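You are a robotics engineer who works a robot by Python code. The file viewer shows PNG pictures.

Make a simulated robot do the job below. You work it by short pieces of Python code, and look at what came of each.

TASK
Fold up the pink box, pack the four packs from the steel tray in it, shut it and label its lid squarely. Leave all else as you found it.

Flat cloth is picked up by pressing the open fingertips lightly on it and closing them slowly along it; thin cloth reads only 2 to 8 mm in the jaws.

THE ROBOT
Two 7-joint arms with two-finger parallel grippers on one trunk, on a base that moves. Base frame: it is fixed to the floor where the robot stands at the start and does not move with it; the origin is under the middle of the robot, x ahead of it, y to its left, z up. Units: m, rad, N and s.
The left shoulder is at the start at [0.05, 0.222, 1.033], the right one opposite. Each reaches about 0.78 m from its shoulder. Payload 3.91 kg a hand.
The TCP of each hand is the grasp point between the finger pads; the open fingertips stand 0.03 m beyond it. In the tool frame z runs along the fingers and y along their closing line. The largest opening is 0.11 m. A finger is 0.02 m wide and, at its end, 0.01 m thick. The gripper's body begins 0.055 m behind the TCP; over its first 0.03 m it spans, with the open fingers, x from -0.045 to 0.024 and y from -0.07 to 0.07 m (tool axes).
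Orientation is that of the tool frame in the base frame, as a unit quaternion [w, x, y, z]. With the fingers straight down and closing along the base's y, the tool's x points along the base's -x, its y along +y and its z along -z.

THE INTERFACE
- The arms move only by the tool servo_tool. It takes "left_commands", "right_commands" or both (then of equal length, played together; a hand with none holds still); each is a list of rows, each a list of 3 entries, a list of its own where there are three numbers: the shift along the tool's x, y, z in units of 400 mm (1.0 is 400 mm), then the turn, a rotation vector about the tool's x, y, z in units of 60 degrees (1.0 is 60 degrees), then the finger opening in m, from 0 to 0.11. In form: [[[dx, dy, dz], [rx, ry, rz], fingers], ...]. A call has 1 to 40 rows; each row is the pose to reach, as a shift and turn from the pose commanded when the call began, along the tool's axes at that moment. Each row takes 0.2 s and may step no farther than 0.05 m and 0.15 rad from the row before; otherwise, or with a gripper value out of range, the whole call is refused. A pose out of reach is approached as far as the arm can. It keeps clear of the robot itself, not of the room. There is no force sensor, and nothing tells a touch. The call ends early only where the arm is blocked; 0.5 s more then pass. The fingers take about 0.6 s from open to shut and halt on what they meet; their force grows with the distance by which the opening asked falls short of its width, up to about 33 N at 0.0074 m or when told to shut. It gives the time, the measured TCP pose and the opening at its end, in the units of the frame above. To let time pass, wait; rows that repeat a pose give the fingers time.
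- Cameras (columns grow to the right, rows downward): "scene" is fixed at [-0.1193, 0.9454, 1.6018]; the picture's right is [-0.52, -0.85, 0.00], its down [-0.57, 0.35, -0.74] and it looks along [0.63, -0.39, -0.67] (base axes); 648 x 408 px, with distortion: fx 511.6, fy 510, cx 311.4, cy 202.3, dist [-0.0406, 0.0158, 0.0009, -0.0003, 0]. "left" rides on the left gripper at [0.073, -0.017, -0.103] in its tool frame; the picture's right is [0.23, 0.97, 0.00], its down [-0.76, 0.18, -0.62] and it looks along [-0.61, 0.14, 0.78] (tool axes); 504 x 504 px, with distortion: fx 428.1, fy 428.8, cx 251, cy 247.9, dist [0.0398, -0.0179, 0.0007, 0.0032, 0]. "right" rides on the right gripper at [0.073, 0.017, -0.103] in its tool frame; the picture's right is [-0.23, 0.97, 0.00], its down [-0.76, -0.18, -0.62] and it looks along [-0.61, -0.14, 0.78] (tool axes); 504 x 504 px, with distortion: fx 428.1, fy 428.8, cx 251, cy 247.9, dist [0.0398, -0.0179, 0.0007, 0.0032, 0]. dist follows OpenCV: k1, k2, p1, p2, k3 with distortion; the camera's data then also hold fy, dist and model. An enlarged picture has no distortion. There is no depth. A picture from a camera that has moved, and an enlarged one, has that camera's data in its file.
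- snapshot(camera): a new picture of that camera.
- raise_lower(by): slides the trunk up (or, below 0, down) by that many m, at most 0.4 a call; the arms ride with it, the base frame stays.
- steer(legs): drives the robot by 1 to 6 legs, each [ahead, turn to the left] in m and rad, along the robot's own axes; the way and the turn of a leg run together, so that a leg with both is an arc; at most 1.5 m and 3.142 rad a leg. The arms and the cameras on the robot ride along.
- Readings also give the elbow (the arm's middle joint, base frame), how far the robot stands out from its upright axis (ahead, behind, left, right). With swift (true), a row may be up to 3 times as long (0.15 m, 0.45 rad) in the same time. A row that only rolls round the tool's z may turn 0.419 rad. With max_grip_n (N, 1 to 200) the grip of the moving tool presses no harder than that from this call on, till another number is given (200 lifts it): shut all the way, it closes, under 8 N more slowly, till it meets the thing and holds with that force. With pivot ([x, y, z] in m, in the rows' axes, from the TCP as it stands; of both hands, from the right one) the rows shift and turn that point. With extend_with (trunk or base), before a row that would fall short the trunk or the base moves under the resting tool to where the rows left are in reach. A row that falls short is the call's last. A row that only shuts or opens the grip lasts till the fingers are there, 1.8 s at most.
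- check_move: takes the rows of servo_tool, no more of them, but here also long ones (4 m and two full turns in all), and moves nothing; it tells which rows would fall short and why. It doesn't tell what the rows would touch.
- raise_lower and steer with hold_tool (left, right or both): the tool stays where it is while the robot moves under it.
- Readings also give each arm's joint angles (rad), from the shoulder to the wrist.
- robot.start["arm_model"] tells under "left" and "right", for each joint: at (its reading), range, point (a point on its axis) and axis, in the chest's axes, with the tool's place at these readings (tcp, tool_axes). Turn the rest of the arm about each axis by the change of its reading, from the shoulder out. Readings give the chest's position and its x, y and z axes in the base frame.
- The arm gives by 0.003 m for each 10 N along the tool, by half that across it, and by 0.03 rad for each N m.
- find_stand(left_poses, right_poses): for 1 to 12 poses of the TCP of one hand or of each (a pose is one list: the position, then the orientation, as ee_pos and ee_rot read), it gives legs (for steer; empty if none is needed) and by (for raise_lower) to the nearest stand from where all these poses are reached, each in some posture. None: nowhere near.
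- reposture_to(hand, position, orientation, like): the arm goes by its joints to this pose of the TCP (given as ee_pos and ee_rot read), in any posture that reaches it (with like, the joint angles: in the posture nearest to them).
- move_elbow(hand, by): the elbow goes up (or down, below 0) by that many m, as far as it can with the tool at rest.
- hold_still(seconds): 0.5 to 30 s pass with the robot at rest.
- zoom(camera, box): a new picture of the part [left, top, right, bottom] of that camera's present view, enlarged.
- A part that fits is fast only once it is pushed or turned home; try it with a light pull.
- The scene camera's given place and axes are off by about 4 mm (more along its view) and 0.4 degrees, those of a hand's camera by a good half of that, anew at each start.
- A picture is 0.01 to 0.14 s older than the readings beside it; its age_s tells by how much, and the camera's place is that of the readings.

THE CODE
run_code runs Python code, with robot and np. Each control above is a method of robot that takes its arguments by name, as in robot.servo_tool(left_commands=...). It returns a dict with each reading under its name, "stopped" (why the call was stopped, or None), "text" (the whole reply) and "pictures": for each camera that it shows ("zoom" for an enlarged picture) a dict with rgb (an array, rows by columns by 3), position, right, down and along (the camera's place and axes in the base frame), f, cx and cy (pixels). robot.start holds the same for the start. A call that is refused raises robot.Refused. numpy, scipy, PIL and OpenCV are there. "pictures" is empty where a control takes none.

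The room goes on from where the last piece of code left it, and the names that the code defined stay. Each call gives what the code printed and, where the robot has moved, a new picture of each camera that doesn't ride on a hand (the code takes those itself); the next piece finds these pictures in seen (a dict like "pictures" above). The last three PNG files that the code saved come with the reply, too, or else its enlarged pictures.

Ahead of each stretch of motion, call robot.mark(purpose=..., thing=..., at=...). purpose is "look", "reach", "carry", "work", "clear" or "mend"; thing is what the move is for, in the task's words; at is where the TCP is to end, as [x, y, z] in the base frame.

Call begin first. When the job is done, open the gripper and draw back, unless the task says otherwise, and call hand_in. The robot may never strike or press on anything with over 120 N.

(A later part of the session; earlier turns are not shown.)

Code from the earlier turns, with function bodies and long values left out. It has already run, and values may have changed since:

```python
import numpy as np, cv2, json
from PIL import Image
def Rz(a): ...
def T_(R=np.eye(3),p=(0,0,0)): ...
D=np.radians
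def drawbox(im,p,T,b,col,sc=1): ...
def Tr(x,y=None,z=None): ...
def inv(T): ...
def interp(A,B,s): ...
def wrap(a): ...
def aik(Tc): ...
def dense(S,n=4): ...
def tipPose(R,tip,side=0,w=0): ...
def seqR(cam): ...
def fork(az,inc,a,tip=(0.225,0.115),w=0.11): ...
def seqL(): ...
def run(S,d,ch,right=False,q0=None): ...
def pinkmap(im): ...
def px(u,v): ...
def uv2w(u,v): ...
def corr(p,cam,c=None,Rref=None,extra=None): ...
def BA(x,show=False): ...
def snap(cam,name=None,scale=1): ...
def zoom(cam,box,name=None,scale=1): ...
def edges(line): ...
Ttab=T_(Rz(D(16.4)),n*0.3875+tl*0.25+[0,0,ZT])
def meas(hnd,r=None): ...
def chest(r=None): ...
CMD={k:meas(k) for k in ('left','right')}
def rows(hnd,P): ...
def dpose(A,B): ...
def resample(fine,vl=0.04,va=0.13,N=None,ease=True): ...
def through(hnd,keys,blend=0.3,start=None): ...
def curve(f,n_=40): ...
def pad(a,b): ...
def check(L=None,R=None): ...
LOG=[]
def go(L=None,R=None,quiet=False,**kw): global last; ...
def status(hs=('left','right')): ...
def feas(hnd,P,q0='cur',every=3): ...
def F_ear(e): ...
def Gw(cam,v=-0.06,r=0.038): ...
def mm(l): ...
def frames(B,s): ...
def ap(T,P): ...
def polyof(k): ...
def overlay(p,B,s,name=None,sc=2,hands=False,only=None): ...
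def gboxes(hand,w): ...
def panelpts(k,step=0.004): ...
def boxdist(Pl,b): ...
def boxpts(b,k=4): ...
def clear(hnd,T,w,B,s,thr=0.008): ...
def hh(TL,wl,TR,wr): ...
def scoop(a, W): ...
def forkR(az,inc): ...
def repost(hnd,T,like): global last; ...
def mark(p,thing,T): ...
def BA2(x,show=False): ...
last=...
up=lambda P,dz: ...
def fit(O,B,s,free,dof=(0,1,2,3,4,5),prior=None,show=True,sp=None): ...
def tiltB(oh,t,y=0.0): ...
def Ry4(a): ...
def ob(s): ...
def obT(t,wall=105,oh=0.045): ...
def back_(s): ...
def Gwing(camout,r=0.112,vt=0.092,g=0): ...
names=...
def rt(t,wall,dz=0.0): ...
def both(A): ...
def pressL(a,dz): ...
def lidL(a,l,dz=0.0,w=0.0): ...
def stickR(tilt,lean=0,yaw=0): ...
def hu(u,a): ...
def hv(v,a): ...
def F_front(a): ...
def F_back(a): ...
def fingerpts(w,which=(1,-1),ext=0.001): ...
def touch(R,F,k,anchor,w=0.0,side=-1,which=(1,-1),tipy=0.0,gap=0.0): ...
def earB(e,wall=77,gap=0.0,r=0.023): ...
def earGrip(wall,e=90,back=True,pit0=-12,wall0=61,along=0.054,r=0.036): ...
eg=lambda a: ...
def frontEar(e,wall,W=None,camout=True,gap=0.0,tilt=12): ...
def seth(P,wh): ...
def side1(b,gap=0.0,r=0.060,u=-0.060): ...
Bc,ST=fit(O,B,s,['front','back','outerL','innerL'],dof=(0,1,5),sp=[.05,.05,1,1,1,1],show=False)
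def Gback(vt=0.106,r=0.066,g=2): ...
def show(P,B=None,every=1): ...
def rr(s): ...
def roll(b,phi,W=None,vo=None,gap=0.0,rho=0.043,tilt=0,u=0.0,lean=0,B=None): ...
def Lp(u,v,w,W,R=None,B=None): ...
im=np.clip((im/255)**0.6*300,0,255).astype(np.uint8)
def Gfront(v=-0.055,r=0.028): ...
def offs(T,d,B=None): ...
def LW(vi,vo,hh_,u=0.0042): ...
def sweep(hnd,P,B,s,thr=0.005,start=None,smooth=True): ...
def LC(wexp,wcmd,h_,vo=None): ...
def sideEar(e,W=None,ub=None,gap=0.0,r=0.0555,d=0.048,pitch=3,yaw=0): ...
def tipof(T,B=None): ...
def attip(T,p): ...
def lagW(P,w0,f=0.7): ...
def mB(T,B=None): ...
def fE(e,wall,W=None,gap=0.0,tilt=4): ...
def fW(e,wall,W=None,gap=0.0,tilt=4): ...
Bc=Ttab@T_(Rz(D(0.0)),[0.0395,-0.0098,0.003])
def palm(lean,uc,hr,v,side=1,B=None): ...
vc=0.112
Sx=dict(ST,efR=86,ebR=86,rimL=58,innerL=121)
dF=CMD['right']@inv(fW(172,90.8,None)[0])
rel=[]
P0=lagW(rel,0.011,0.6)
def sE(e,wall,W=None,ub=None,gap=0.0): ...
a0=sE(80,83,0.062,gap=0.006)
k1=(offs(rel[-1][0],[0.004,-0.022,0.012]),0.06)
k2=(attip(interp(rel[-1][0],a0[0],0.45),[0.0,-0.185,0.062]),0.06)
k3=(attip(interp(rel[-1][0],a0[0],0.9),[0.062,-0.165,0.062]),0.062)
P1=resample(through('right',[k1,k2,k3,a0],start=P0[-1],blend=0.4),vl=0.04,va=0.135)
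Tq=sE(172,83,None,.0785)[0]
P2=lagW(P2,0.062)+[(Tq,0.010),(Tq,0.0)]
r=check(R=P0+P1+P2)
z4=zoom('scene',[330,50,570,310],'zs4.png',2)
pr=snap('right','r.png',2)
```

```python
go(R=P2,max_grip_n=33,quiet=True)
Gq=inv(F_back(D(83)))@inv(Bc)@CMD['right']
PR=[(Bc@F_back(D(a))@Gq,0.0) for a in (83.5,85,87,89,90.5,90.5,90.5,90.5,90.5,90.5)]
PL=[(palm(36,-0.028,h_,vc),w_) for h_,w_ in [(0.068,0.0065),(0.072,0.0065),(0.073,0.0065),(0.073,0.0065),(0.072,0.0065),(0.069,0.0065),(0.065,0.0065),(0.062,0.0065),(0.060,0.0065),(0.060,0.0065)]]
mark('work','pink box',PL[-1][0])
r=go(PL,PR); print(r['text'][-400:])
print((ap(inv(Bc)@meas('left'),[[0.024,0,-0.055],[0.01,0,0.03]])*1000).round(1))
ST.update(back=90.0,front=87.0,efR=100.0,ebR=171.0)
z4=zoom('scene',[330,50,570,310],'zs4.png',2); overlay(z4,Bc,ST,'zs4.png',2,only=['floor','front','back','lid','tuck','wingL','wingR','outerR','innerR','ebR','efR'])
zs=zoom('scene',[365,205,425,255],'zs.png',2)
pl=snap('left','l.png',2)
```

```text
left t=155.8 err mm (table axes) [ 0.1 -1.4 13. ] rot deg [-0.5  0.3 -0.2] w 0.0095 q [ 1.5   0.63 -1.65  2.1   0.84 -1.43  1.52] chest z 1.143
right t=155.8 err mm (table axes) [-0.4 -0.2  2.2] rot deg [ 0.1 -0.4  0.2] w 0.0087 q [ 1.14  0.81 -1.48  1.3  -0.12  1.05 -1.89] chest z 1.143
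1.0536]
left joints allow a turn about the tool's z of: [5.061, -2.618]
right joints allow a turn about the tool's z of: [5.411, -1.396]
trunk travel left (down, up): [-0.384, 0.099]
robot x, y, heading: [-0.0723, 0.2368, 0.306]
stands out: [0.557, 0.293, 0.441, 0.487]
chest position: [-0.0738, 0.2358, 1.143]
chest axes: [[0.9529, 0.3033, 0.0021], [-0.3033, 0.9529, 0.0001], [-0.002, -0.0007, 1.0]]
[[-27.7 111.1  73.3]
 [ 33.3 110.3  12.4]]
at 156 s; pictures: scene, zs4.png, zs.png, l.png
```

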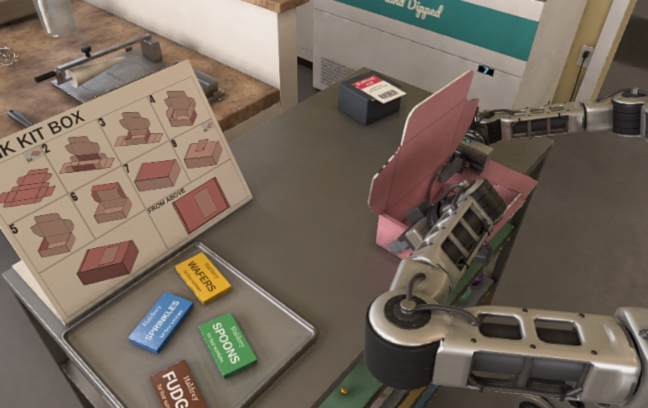

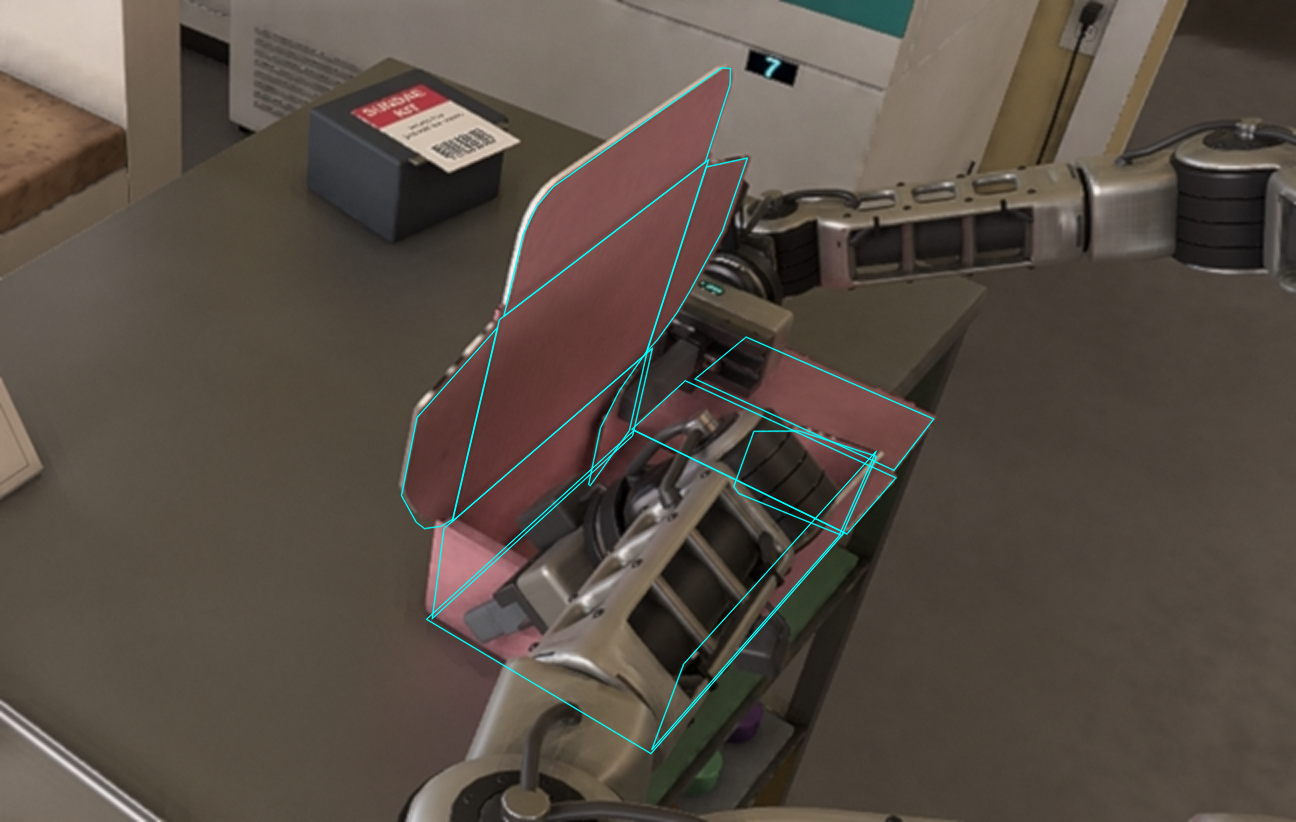

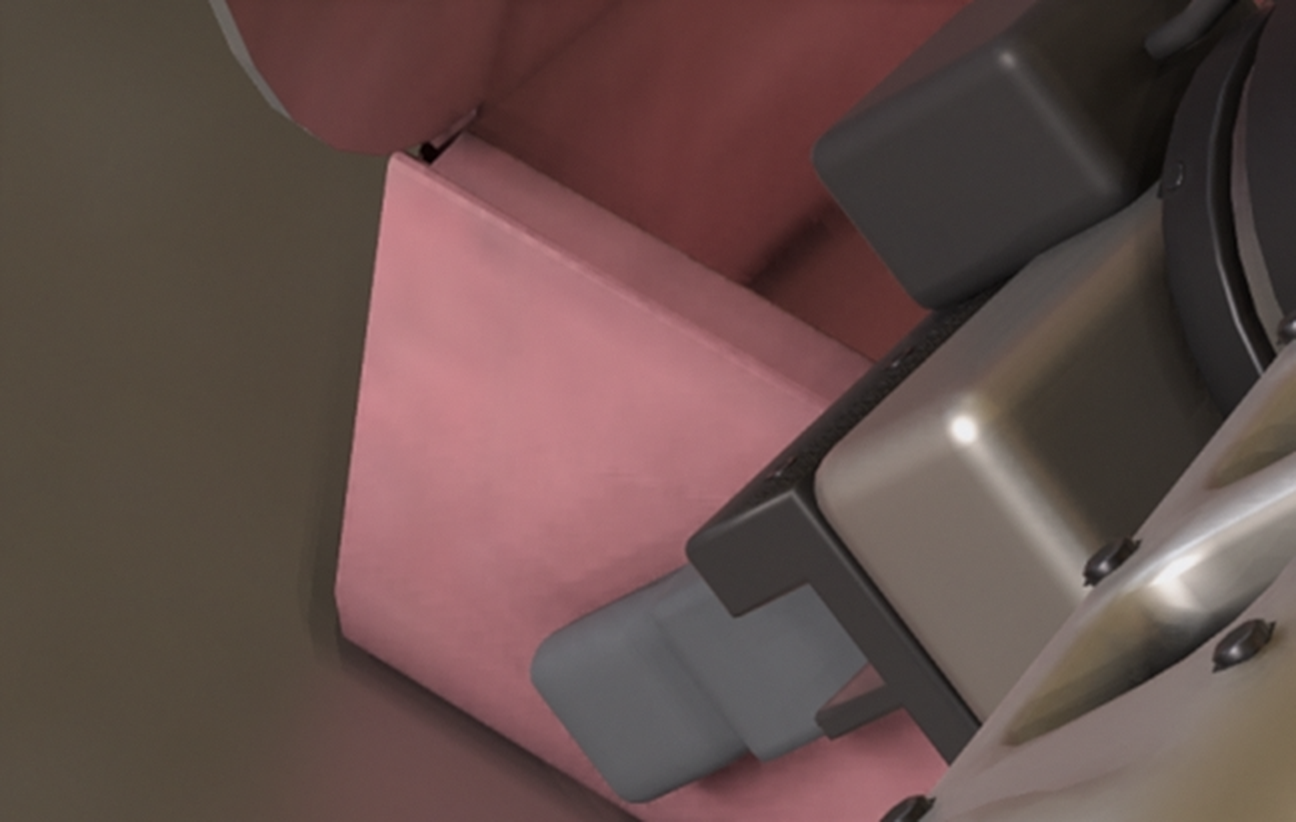

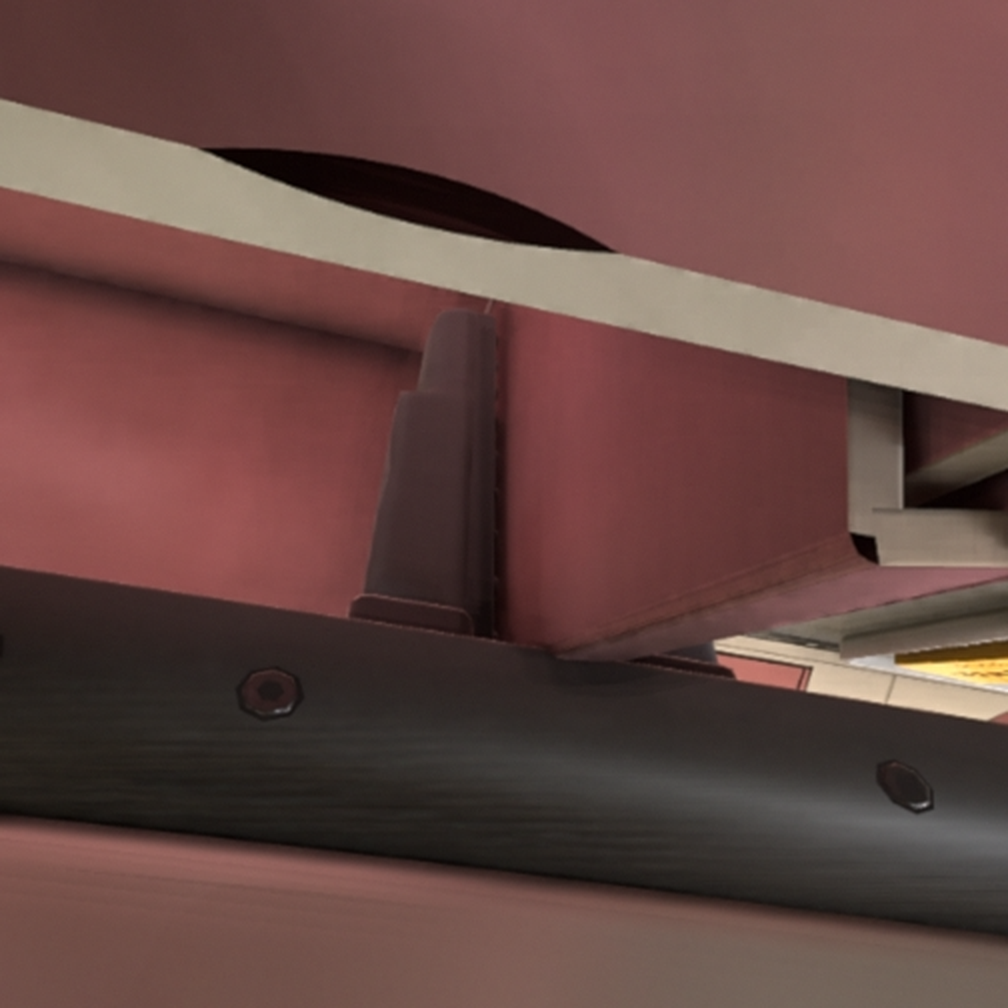

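```python
print(LOG[-1]['text'])
print([i for i,r_ in enumerate(LOG) if 'click' in r_['text'].lower()])
```

```text
time: 155.8
left_ee_pos: [0.3341, 0.4633, 0.9434]
left_ee_rot: [0.304, -0.135, 0.942, 0.039]
left_grip_width: 0.0095
left_joint angles: [1.499, 0.63, -1.653, 2.098, 0.838, -1.429, 1.52]
left_elbow: [0.0992, 0.6933, 1.1217]
right_ee_pos: [0.4401, 0.2754, 0.9585]
right_ee_rot: [-0.549, 0.429, 0.584, 0.416]
right_grip_width: 0.0087
right_joint angles: [1.145, 0.812, -1.482, 1.304, -0.117, 1.049, -1.888]
right_elbow: [0.2921, -0.0909, 1.0536]
left joints allow a turn about the tool's z of: [5.061, -2.618]
right joints allow a turn about the tool's z of: [5.411, -1.396]
trunk travel left (down, up): [-0.384, 0.099]
robot x, y, heading: [-0.0723, 0.2368, 0.306]
stands out: [0.557, 0.293, 0.441, 0.487]
chest position: [-0.0738, 0.2358, 1.143]
chest axes: [[0.9529, 0.3033, 0.0021], [-0.3033, 0.9529, 0.0001], [-0.002, -0.0007, 1.0]]
[]
at 156 s; pictures: none, as the robot has not moved
```

```python
PL=[(palm(36,-0.030,0.068,vc-0.001),0.0065),(palm(36,-0.032,0.078,vc-0.002),0.018),(palm(36,-0.033,0.082,vc-0.002),0.022)]
mark('work','pink box',PL[-1][0])
go(L=PL); status(['right'])
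zs=zoom('scene',[365,205,425,255],'zs.png',2)
pl=snap('left','l.png',2)
pr=snap('right','r.png',2)
```

```text
left t=157.8 err mm (table axes) [ 1.  -0.2 -0.6] rot deg [ 0.   0.2 -0.3] w 0.0223 q [ 1.51  0.63 -1.64  2.12  0.85 -1.46  1.53] chest z 1.1416
right t=157.8 err mm (table axes) [ 0.7 -0.3  1.4] rot deg [ 0.2 -0.1 -0.1] w 0.0087 q [ 1.14  0.82 -1.48  1.31 -0.11  1.04 -1.89] chest z 1.1416
at 158 s; pictures: scene, zs.png, l.png, r.png
```

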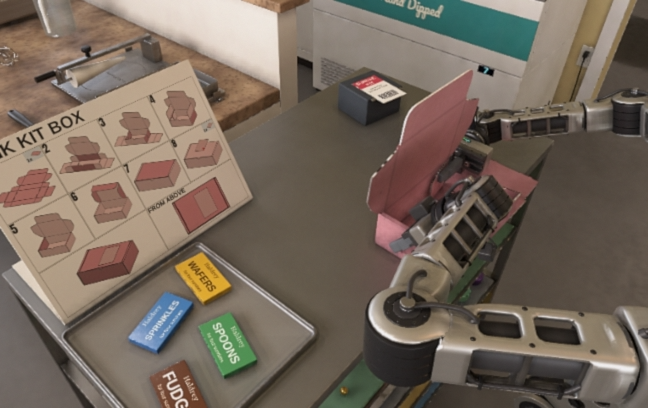

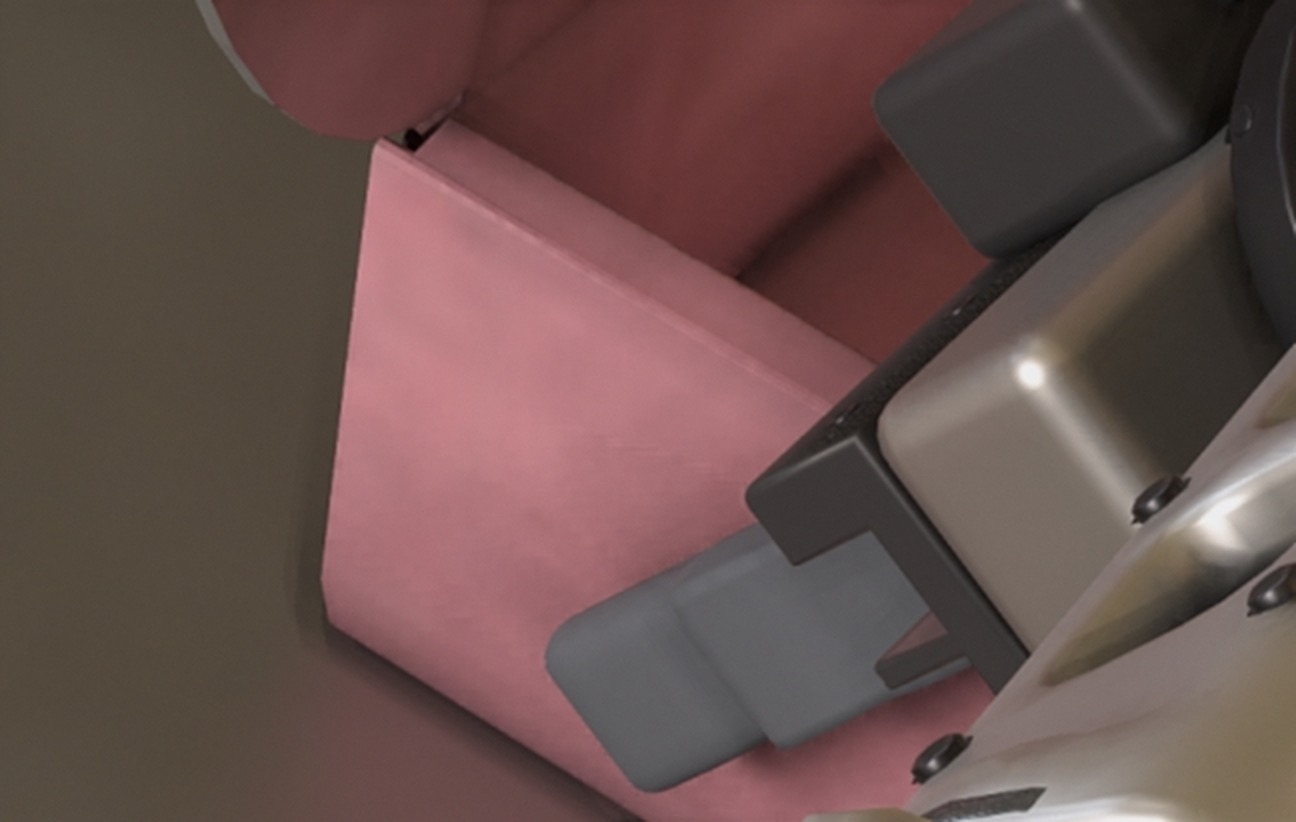

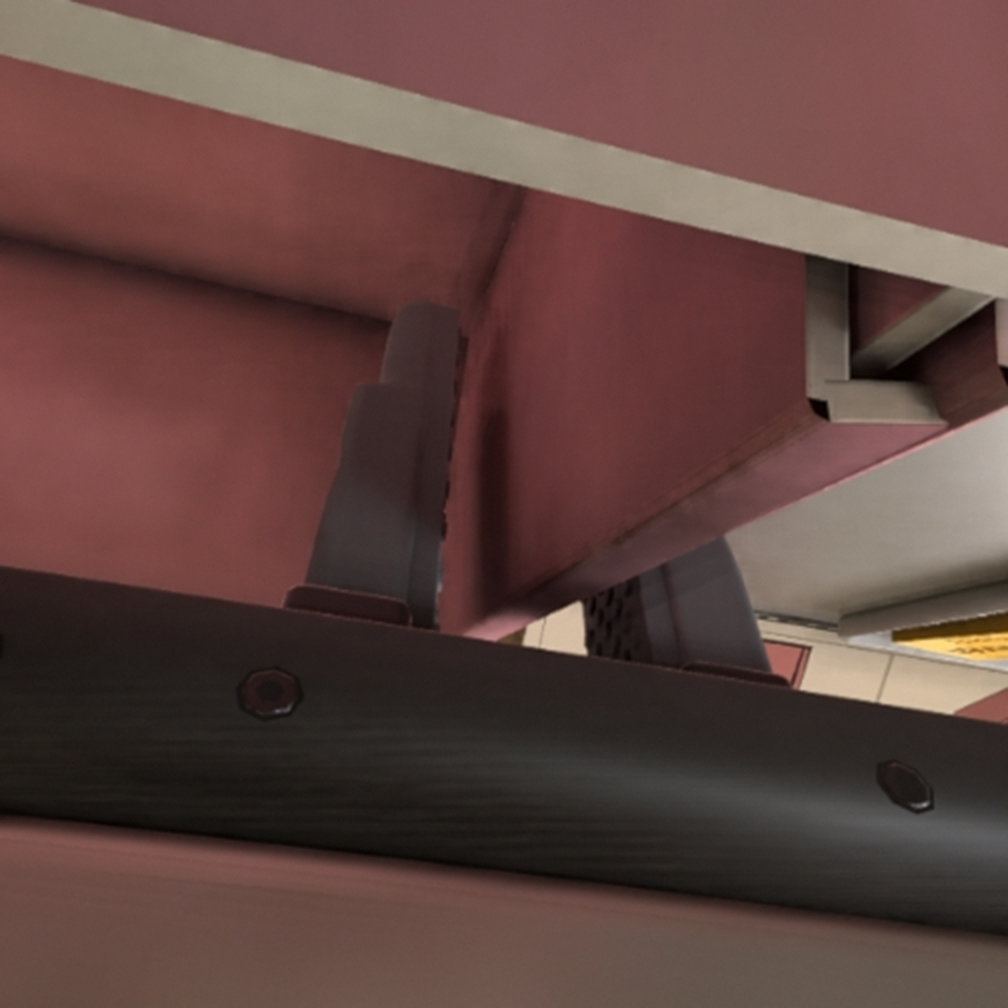

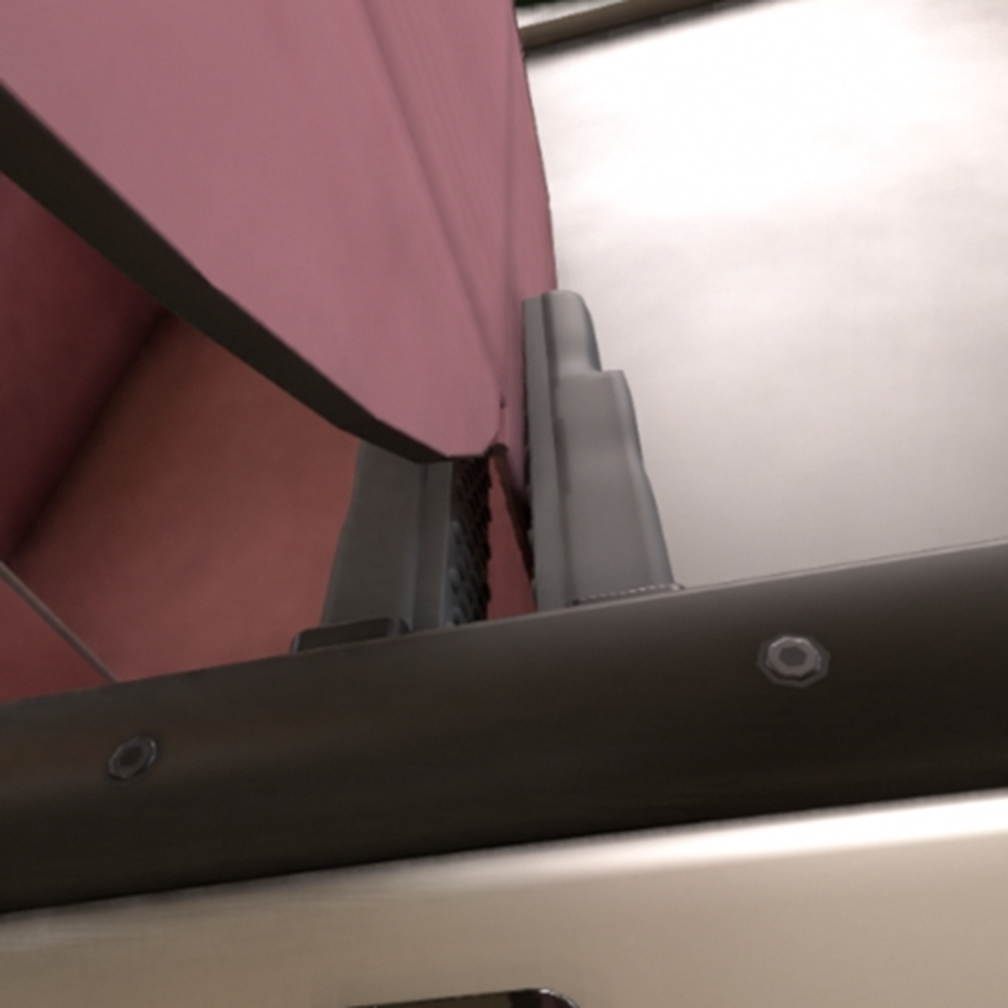

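```python
Bc=Ttab@T_(Rz(D(0.0)),[0.0405,-0.0105,0.003]); ST.update(rimL=86.0,innerL=93.0,outerL=90.5,front=85.0,back=90.0)
def rollR(b,phi,W=None,vo=None,gap=0.0,rho=0.043,tilt=0,u=0.0,lean=0):
    T,w=roll(b,phi,W=W,vo=vo,gap=gap,rho=rho,tilt=tilt,u=u,lean=lean); return (mB(T),w)
def SR(b,phi,**k): return dict(ST,outerR=b,rimR=phi/2,innerR=phi/2,ebR=90,efR=98,back=86,**k)
sch=[(0,0,46,-0.060,10,0.0,0.056),(8,0,45,-0.060,11,0.0,0.055),(18,2,43,-0.058,13,0.0,0.053),(30,9,38,-0.042,18,0.008,0.050),(43,17,30,-0.016,24,0.02,0.047),(56,24,21,0.012,30,0.035,0.045),(68,31,12,0.030,34,0.048,0.044),(80,39,4,0.035,36,0.058,0.043),(88,50,0,0.035,36,0.064,0.043),(90,70,0,0.035,36,0.068,0.043),(90,92,0,0.035,36,0.068,0.043)]
K=[]
for b,ph,tl,u,ln,W,rho in sch:
    T,w=rollR(b,ph,W=W,tilt=tl,u=u,lean=ln,rho=rho); K.append((T,w))
    print(b,ph,(ap(inv(Bc)@T,[0,w/2+0.005,0.03])[0]*1000).round(0),clear('right',T,w,Bc,SR(b,ph),0.010))
```

```text
0 0 [ -60. -255.  -32.] ['tip+1/innerR 7', 'fing+1/innerR -0', 'tip+1/TABLE 9', 'tip-1/TABLE 9', 'fing-1/TABLE 9', 'rail/TABLE -2', 'body/TABLE 3']
8 0 [ -60. -257.   -9.] ['tip+1/innerR 5', 'fing+1/innerR -1', 'tip+1/TABLE 9', 'tip-1/TABLE 8', 'fing-1/TABLE 9']
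18 2 [ -58. -251.   25.] ['tip+1/innerR -0', 'fing+1/innerR -2', 'tip-1/innerR 10', 'fing-1/innerR 10']
30 9 [ -42. -236.   60.] ['tip+1/innerR 1', 'fing+1/innerR -1']
43 17 [ -16. -210.   89.] ['tip+1/innerR 2', 'fing+1/innerR -0']
56 24 [  12. -178.  108.] ['tip+1/innerR -0', 'fing+1/innerR 0']
68 31 [  30. -147.  117.] ['tip+1/innerR -1', 'fing+1/innerR 3']
80 39 [  35. -117.  118.] ['tip+1/innerR -0', 'fing+1/innerR 6']
88 50 [ 35. -94. 113.] ['tip+1/innerR 0']
90 70 [ 35. -79. 100.] ['tip+1/innerR 1']
90 92 [ 35. -72.  83.] ['tip+1/innerR 1']
at 158 s; pictures: none, as the robot has not moved
```

```python
sch=[(0,0,46,-0.059,17,0.0,0.063),(7,0,45,-0.059,17,0.0,0.061),(18,2,42,-0.056,18,0.0,0.056),(30,9,37,-0.042,21,0.008,0.050),(43,17,30,-0.016,25,0.02,0.047),(56,24,21,0.012,30,0.035,0.045),(68,31,12,0.030,34,0.048,0.044),(80,39,4,0.035,36,0.058,0.043),(88,50,0,0.035,36,0.064,0.043),(90,70,0,0.035,36,0.068,0.043),(90,92,0,0.035,36,0.068,0.043)]
K=[rollR(b,ph,W=W,tilt=tl,u=u,lean=ln,rho=rho) for b,ph,tl,u,ln,W,rho in sch]
for s_,(T,w) in list(zip(sch,K))[:3]: print(s_[:2],(ap(inv(Bc)@T,[0,w/2+0.005,0.03])[0]*1000).round(0),clear('right',T,w,Bc,SR(*s_[:2]),0.012))
E0=offs(K[0][0],[0,-0.010,0.0]); E1=offs(E0@Tr(0,0,-0.045),[0,-0.004,0.004])
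print(tipof(E0)*1000,tipof(E1)*1000)
dB=CMD['right']@inv(sE(172,90.5,None,.0785)[0])
rel=[(dB@T,w) for T,w in [sE(e,90,None,ub) for e,ub in [(160,.081),(140,.085),(118,.089),(96,.092),(80,.093)]]]
P0=lagW(rel,0.009,0.6)
k1=(offs(rel[-1][0],[-0.012,-0.035,0.008]),0.05)
k2=(attip(interp(rel[-1][0],E1,0.55),[-0.02,-0.265,0.07]),0.02)
P1=resample(through('right',[k1,k2,(E1,0.0),(E0,0.0)],start=P0[-1],blend=0.4),vl=0.04,va=0.135)
S0=SR(0,0); print(sweep('right',P1,Bc,S0,0.008,start=P0[-1])); show(P1,every=2)
P2=resample(through('right',K,start=P1[-1],blend=0.4),vl=0.022,va=0.09)
print(len(P0),len(P1),len(P2))
r=check(R=P0+P1+P2)
feas('right',P0+P1+P2)
```

```text
(0, 0) [ -59. -262.  -19.] ['tip+1/innerR -1', 'fing+1/innerR 4', 'tip-1/innerR 9', 'tip+1/TABLE 8', 'tip-1/TABLE 6', 'fing-1/TABLE 9', 'rail/TABLE 1']
(7, 0) [ -59. -262.   -1.] ['tip+1/innerR -1', 'fing+1/innerR 4', 'tip-1/innerR 9', 'tip+1/TABLE 8', 'tip-1/TABLE 6']
(18, 2) [ -56. -254.   27.] ['tip+1/innerR -1', 'fing+1/innerR 0', 'tip-1/innerR 9', 'fing-1/innerR 11']
[ -57.9484 -275.9733  -22.7674] [ -67.0879 -312.3436   11.1264]
{'tip+1/innerR': (6.0, 16), 'tip-1/TABLE': (6.0, 16), 'rail/TABLE': (1.0, 16), 'tip+1/TABLE': (8.0, 16)}
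0 [  57. -146.   58.] z [ 0.    1.   -0.05] x [0.   0.05 1.  ] w 0.054
2 [  33. -185.   64.] z [-0.05  0.99 -0.15] x [-0.23  0.13  0.96] w 0.043
4 [  15. -211.   66.] z [-0.08  0.96 -0.25] x [-0.46  0.19  0.87] w 0.035
6 [  -2. -237.   67.] z [-0.08  0.93 -0.36] x [-0.67  0.22  0.71] w 0.028
8 [ -19. -259.   63.] z [-0.05  0.89 -0.46] x [-0.83  0.22  0.51] w 0.021
10 [ -34. -278.   52.] z [-0.    0.84 -0.55] x [-0.94  0.18  0.28] w 0.014
12 [ -49. -293.   34.] z [ 0.08  0.78 -0.62] x [-0.99  0.12  0.03] w 0.008
14 [ -62. -304.   13.] z [ 0.17  0.73 -0.66] x [-0.98  0.03 -0.22] w 0.002
16 [ -58. -276.  -23.] z [ 0.2   0.72 -0.66] x [-0.96  0.   -0.29] w 0.000
5 17 16
right hand would fall short: row 21, 22, 23 (row 21: joint 7 at its end (1 is at the shoulder); short by 0.014 m and 0.052 rad; another posture of the arm reaches the last pose; with extend_with the robot looks for a place from which the rows are in reach)
        0 [ 1.15  0.83 -1.49  1.32 -0.11  1.04 -1.88] mg 0.96 jump 0.00 elb [ 0.25  0.43 -0.09]
        3 [ 0.96  0.89 -1.2   1.31 -0.3   1.16 -1.77] mg 0.85 jump 0.10 elb [ 0.22  0.44 -0.11]
        6 [ 0.79  0.95 -0.89  1.31 -0.48  1.34 -1.75] mg 0.67 jump 0.11 elb [ 0.19  0.46 -0.12]
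        9 [ 0.67  1.01 -0.63  1.38 -0.71  1.49 -1.97] mg 0.51 jump 0.12 elb [ 0.17  0.47 -0.12]
       12 [ 0.57  1.12 -0.48  1.49 -0.82  1.54 -2.27] mg 0.46 jump 0.10 elb [ 0.14  0.49 -0.11]
       15 [ 0.3   1.19 -0.19  1.63 -0.95  1.52 -2.6 ] mg 0.40 jump 0.12 elb [ 0.1  0.5 -0.1]
       18 [-0.15  1.19  0.22  1.79 -1.09  1.43 -2.96] mg 0.04 jump 0.16 elb [ 0.05  0.5  -0.11]
       21 [-0.69  2.32 -0.32  1.91 -2.54 -0.76 -1.39] mg 0.25 jump 2.41 elb [0.19 0.44 0.14]
       24 [-0.48  2.37 -0.35  2.04 -2.63 -0.66 -1.23] mg 0.20 jump 0.10 elb [0.16 0.43 0.18]
       27 [-0.31  2.44 -0.23  2.15 -2.82 -0.44 -0.9 ] mg 0.05 jump 0.14 elb [0.14 0.42 0.21]
       30 [-0.53  2.01  0.51  2.2  -1.45  0.68 -2.31] mg 0.31 jump 1.65 elb [0.13 0.49 0.11]
       33 [-0.68  2.29  0.75  2.23 -1.8   0.85 -1.75] mg 0.27 jump 0.21 elb [0.19 0.44 0.15]
       36 [-0.92  2.51  0.98  2.2  -1.93  1.11 -1.47] mg 0.05 jump 0.14 elb [0.26 0.38 0.14]
       37 [-0.96  2.52  0.98  2.2  -1.96  1.12 -1.45] mg 0.04 jump 0.04 elb [0.26 0.38 0.14]
at 158 s; pictures: scene
```

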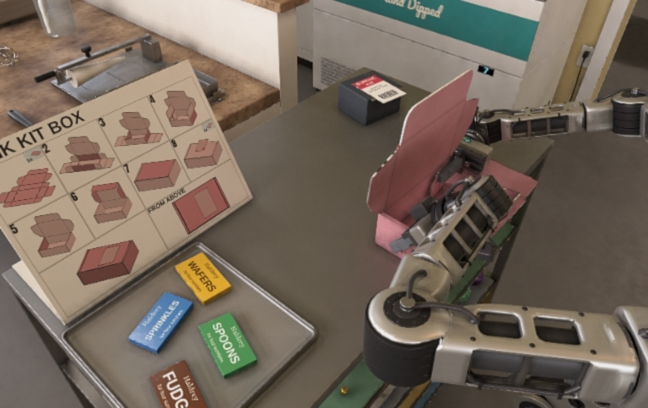

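```python
FL=T_(Rz(np.pi),[0,0,0])
def flip(k): return (k[0]@FL,k[1])
sch=[(0,0,45,-0.060,22,0.0,0.063),(7,0,44,-0.060,22,0.0,0.061),(18,2,41,-0.056,22,0.0,0.056),(30,9,36,-0.042,24,0.008,0.050),(43,17,29,-0.016,27,0.02,0.047),(56,24,21,0.012,31,0.035,0.045),(68,31,12,0.030,34,0.048,0.044),(80,39,4,0.035,36,0.058,0.043),(88,50,0,0.035,36,0.064,0.043),(90,70,0,0.035,36,0.068,0.043),(90,92,0,0.035,36,0.068,0.043)]
K=[flip(rollR(b,ph,W=W,tilt=tl,u=u,lean=ln,rho=rho)) for b,ph,tl,u,ln,W,rho in sch]
for s_,(T,w) in list(zip(sch,K)): print(s_[:2],(ap(inv(Bc)@T,[0,-w/2-0.005,0.03])[0]*1000).round(0),clear('right',T,w,Bc,SR(*s_[:2]),0.012))
E0=offs(K[0][0],[0,-0.010,0.0]); E1=offs(E0@Tr(0,0,-0.045),[0,-0.004,0.004])
k2=(attip(interp(rel[-1][0],E1,0.55),[-0.02,-0.275,0.075]),0.02)
P1=resample(through('right',[k1,k2,(E1,0.0),(E0,0.0)],start=P0[-1],blend=0.4),vl=0.04,va=0.135)
print(sweep('right',P1,Bc,S0,0.008,start=P0[-1])); show(P1,every=2)
P2=resample(through('right',K,start=P1[-1],blend=0.4),vl=0.022,va=0.09)
Tpal=mB(palm(36,-0.028,0.075,0.1165))@FL
print(clear('right',Tpal,0.01,Bc,SR(90,180),0.012))
r=check(R=P0+P1+P2+[(Tpal,0.03)])
feas('right',P0+P1+P2+[(Tpal,0.03)])
```

```text
(0, 0) [ -60. -262.  -20.] ['tip+1/innerR 9', 'tip-1/innerR -0', 'fing-1/innerR 3', 'tip+1/TABLE 6', 'fing+1/TABLE 11', 'tip-1/TABLE 9', 'rail/TABLE 4']
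(7, 0) [ -60. -262.   -2.] ['tip+1/innerR 9', 'tip-1/innerR -0', 'fing-1/innerR 3', 'tip+1/TABLE 6', 'tip-1/TABLE 9']
(18, 2) [ -56. -254.   27.] ['tip+1/innerR 9', 'fing+1/innerR 11', 'tip-1/innerR -1', 'fing-1/innerR -0']
(30, 9) [ -42. -236.   60.] ['tip-1/innerR 0', 'fing-1/innerR -2']
(43, 17) [ -16. -210.   89.] ['tip-1/innerR 2', 'fing-1/innerR -1']
(56, 24) [  12. -178.  108.] ['tip-1/innerR -0', 'fing-1/innerR 0']
(68, 31) [  30. -147.  117.] ['tip-1/innerR -1', 'fing-1/innerR 3']
(80, 39) [  35. -117.  118.] ['tip-1/innerR -0', 'fing-1/innerR 6']
(88, 50) [ 35. -94. 113.] ['tip-1/innerR 0', 'fing-1/innerR 11']
(90, 70) [ 35. -79. 100.] ['tip-1/innerR 1']
(90, 92) [ 35. -72.  83.] ['tip-1/innerR 1']
{'tip-1/innerR': (6.0, 12), 'tip+1/TABLE': (6.0, 12), 'rail/TABLE': (4.0, 12)}
0 [  57. -145.   58.] z [ 0.    1.   -0.05] x [0.   0.05 1.  ] w 0.054
2 [  29. -197.   67.] z [ 0.11  0.99 -0.14] x [0.2  0.11 0.97] w 0.041
4 [   5. -236.   71.] z [ 0.2   0.95 -0.25] x [0.42 0.15 0.9 ] w 0.030
6 [ -19. -270.   66.] z [ 0.26  0.89 -0.37] x [0.61 0.14 0.78] w 0.020
8 [ -42. -291.   46.] z [ 0.29  0.82 -0.5 ] x [0.78 0.1  0.62] w 0.011
10 [ -63. -304.   16.] z [ 0.28  0.73 -0.62] x [0.9  0.03 0.43] w 0.003
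12 [ -59. -276.  -23.] z [ 0.26  0.71 -0.66] x [0.93 0.   0.37] w 0.000
['tip+1/ebR 4', 'fing+1/ebR 4', 'tip-1/ebR 3', 'fing-1/ebR 3', 'fing-1/efR 6', 'rail/efR 6', 'motor/efR -4', 'tip+1/outerR -0', 'fing+1/outerR -0', 'tip-1/outerR 7', 'fing-1/outerR 7', 'rail/outerR 2', 'motor/outerR -5', 'fing+1/rimR -0', 'fing-1/rimR 1', 'rail/rimR 2', 'motor/rimR -5', 'tip+1/innerR 6', 'fing+1/innerR 6', 'tip-1/innerR 1', 'fing-1/innerR 1', 'rail/innerR 2', 'motor/innerR -5']
every row is in reach
        0 [ 1.15  0.83 -1.49  1.32 -0.11  1.04 -1.88] mg 0.96 jump 0.00 elb [ 0.25  0.43 -0.09]
        3 [ 0.8   0.82 -0.91  1.31 -0.51  1.21 -1.65] mg 0.80 jump 0.20 elb [ 0.21  0.43 -0.14]
        6 [ 0.51  0.82 -0.39  1.4  -0.79  1.38 -1.37] mg 0.63 jump 0.18 elb [ 0.17  0.43 -0.17]
        9 [ 0.18  0.88  0.07  1.65 -1.    1.41 -0.85] mg 0.60 jump 0.19 elb [ 0.1   0.45 -0.18]
       12 [-0.07  0.92  0.36  1.81 -1.14  1.45 -0.44] mg 0.55 jump 0.14 elb [ 0.06  0.46 -0.17]
       15 [-0.23  0.89  0.49  1.92 -1.34  1.53 -0.08] mg 0.48 jump 0.12 elb [ 0.03  0.46 -0.18]
       18 [-0.19  0.81  0.35  1.98 -1.51  1.47  0.03] mg 0.53 jump 0.10 elb [ 0.03  0.44 -0.2 ]
       21 [-0.01  0.82  0.34  2.12 -1.59  1.6   0.29] mg 0.39 jump 0.09 elb [ 0.07  0.44 -0.2 ]
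       24 [ 0.33  0.78  0.13  2.2  -1.81  1.73  0.52] mg 0.28 jump 0.12 elb [ 0.14  0.43 -0.19]
       27 [ 0.68  0.79 -0.29  2.23 -2.05  1.74  0.76] mg 0.26 jump 0.15 elb [ 0.2   0.43 -0.15]
       30 [ 1.    0.66 -0.71  2.23 -2.31  1.92  1.03] mg 0.09 jump 0.15 elb [ 0.26  0.39 -0.12]
       33 [ 1.06  0.59 -0.93  2.2  -2.41  1.9   1.17] mg 0.11 jump 0.12 elb [ 0.28  0.37 -0.12]
       34 [ 0.94  0.66 -1.03  2.17 -2.54  1.73  1.17] mg 0.28 jump 0.17 elb [ 0.25  0.39 -0.14]
at 158 s; pictures: scene
```

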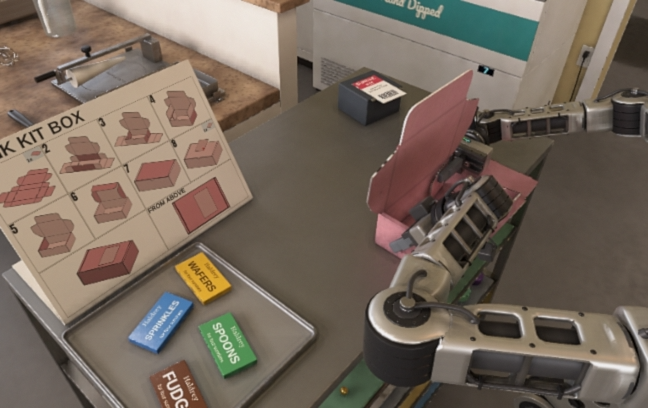

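```python
zs=zoom('scene',[385,190,445,255],'zs.png',2)
im=cv2.resize(zs['rgb'],None,fx=2,fy=2,interpolation=cv2.INTER_CUBIC)
for b in gboxes('left',last['left_grip_width']):
    if b[0] in('rail','motor','body'): drawbox(im,zs,meas('left'),b,(0,255,0) if b[0]!='motor' else (255,255,0),2)
Image.fromarray(im).save('zs2.png')
```

```text
Traceback (most recent call last):
  File "code121", line 2, in <module>
    zs=zoom('scene',[385,190,445,255],'zs.png',2)
  File "code21", line 8, in zoom
    Rf=camR(robot.snapshot(camera=cam)['pictures'][cam]) if cam!='scene' else camR(S0)
                                                                              ~~~~^^^^
  File "code5", line 7, in camR
    R=np.array([p['right'],p['down'],p['along']],float)
                ~^^^^^^^^^
KeyError: 'right'
at 158 s; pictures: none, as the robot has not moved
```

```python
S0=robot.start['pictures']['scene']
import types
used=set()
for n,f in list(globals().items()):
    if isinstance(f,types.FunctionType) and f.__code__.co_filename.startswith('code'):
        def names(c):
            s=set(c.co_names)
            for k in c.co_consts:
                if isinstance(k,types.CodeType): s|=names(k)
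            return s
        used|={x for x in names(f.__code__) if x in globals() and not callable(globals()[x]) and not isinstance(globals()[x],types.ModuleType)}
print(sorted(used))
zs=zoom('scene',[385,190,445,255],'zs.png',2)
im=cv2.resize(zs['rgb'],None,fx=2,fy=2,interpolation=cv2.INTER_CUBIC)
for b in gboxes('left',last['left_grip_width']):
    if b[0] in('rail','motor','body'): drawbox(im,zs,meas('left'),b,(0,255,0) if b[0]!='motor' else (255,255,0),2)
Image.fromarray(im).save('zs2.png')
```

```text
['AM', 'B0', 'Bc', 'Bg', 'Bt0', 'Bt1', 'CAL', 'CMD', 'EV', 'FA', 'FL', 'G1', 'GL', 'GW', 'G_R', 'G_fe', 'Gr', 'HI', 'HU', 'HZ', 'L1', 'LH', 'LO', 'LOG', 'MIR', 'Off', 'POLY', 'PP', 'PSI', 'R0t', 'R1', 'RIM1', 'RIM2', 'RL', 'RP', 'RV', 'Rdn', 'Rp', 'S0', 'SH', 'ST', 'SV', 'T', 'TH', 'TK', 'TT', 'Ttab', 'UA', 'UL', 'VO', 'VP', 'WV', '_ref', 'ang', 'fl', 'fz', 'last', 'obs', 'obs2', 'org', 'r_', 'robot', 'rs', 'tipobs', 'ur', 'views', 'vk', 'vr', 'w0', 'x', 'zd']
at 158 s; pictures: zs.png, zs2.png
```

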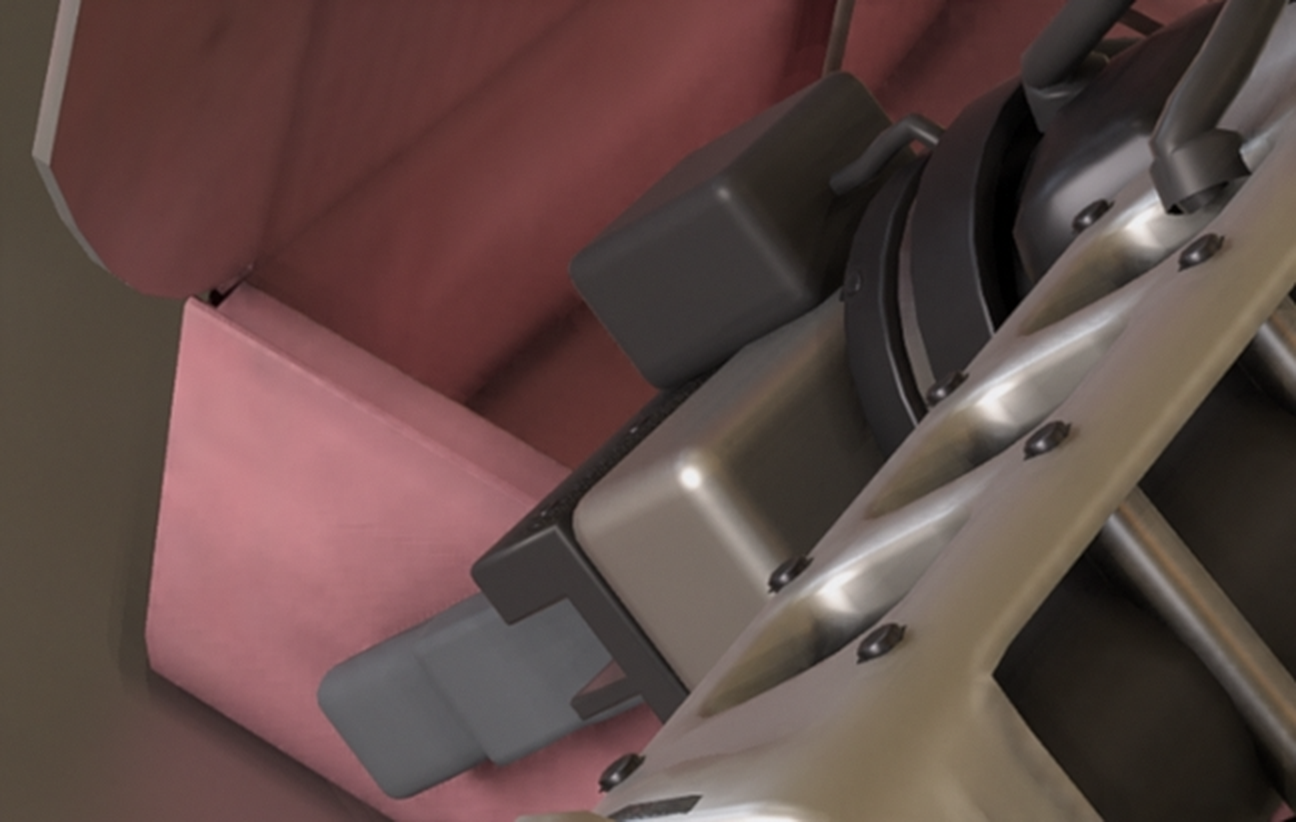

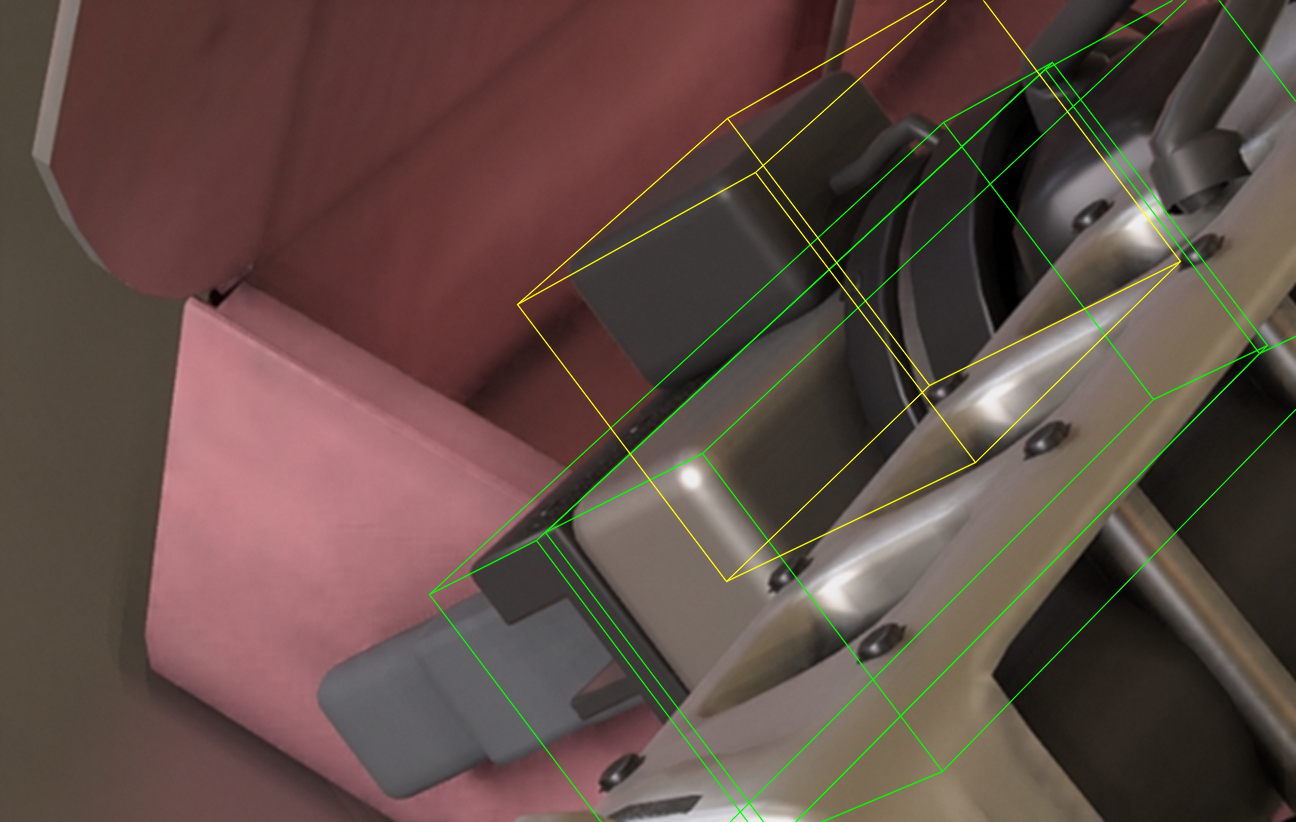

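```python
UR=0.032
sch=[(0,0,45,-0.061,24,0.0,0.063),(7,0,44,-0.061,24,0.0,0.061),(18,2,41,-0.057,24,0.0,0.056),(30,9,36,-0.042,25,0.008,0.050),(43,17,29,-0.018,27,0.02,0.047),(56,24,21,0.010,29,0.035,0.045),(68,31,12,0.027,30,0.048,0.044),(80,39,4,UR,31,0.058,0.043),(88,50,0,UR,31,0.064,0.043),(90,70,0,UR,31,0.068,0.043),(90,92,0,UR,31,0.068,0.043)]
def mkK(): return [flip(rollR(b,ph,W=W,tilt=tl,u=u,lean=ln,rho=rho)) for b,ph,tl,u,ln,W,rho in sch]
K=mkK()
E0=offs(K[0][0],[0,-0.010,0.001]); E1=offs(E0@Tr(0,0,-0.045),[0,-0.004,0.004])
k2=(attip(interp(rel[-1][0],E1,0.55),[-0.02,-0.275,0.075]),0.02)
P1=resample(through('right',[k1,k2,(E1,0.0),(E0,0.0)],start=P0[-1],blend=0.4),vl=0.04,va=0.135)
sw=sweep('right',P1,Bc,SR(0,0),0.008,start=P0[-1]); print(sw)
PL=[(palm(36,-0.033,0.081,0.1112),0.012),(palm(36,-0.033,0.080,0.1112),0.0)]
mark('reach','pink box',PL[-1][0]); go(L=PL,max_grip_n=33)
mark('reach','pink box',E0); go(R=P0+P1)
ST.update(back=86.0,ebR=90.0,efR=98.0)
z4=zoom('scene',[330,50,570,310],'zs4.png',2); overlay(z4,Bc,ST,'zs4.png',2,only=['floor','front','back','lid','tuck','wingL','wingR','outerR','innerR','ebR','efR'])
pr=snap('right','r.png',2); overlay(pr,Bc,ST,'r.png',2,hands=True)
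```

```text
{'tip-1/innerR': (5.0, 12), 'tip+1/TABLE': (7.0, 12), 'rail/TABLE': (7.0, 12)}
left t=158.4 err mm (table axes) [-0.7 -0.3  1.5] rot deg [-0.2  0.1 -0.6] w 0.0089 q [ 1.51  0.63 -1.64  2.13  0.85 -1.46  1.52] chest z 1.1416
right t=162.9 err mm (table axes) [ 1.2 -0.5 -1.1] rot deg [ 0.2 -0.2 -0.1] w 0.0 q [ 1.07  1.64 -1.53  1.97 -0.74  0.71 -0.43] chest z 1.142
at 163 s; pictures: scene, zs4.png, r.png
```

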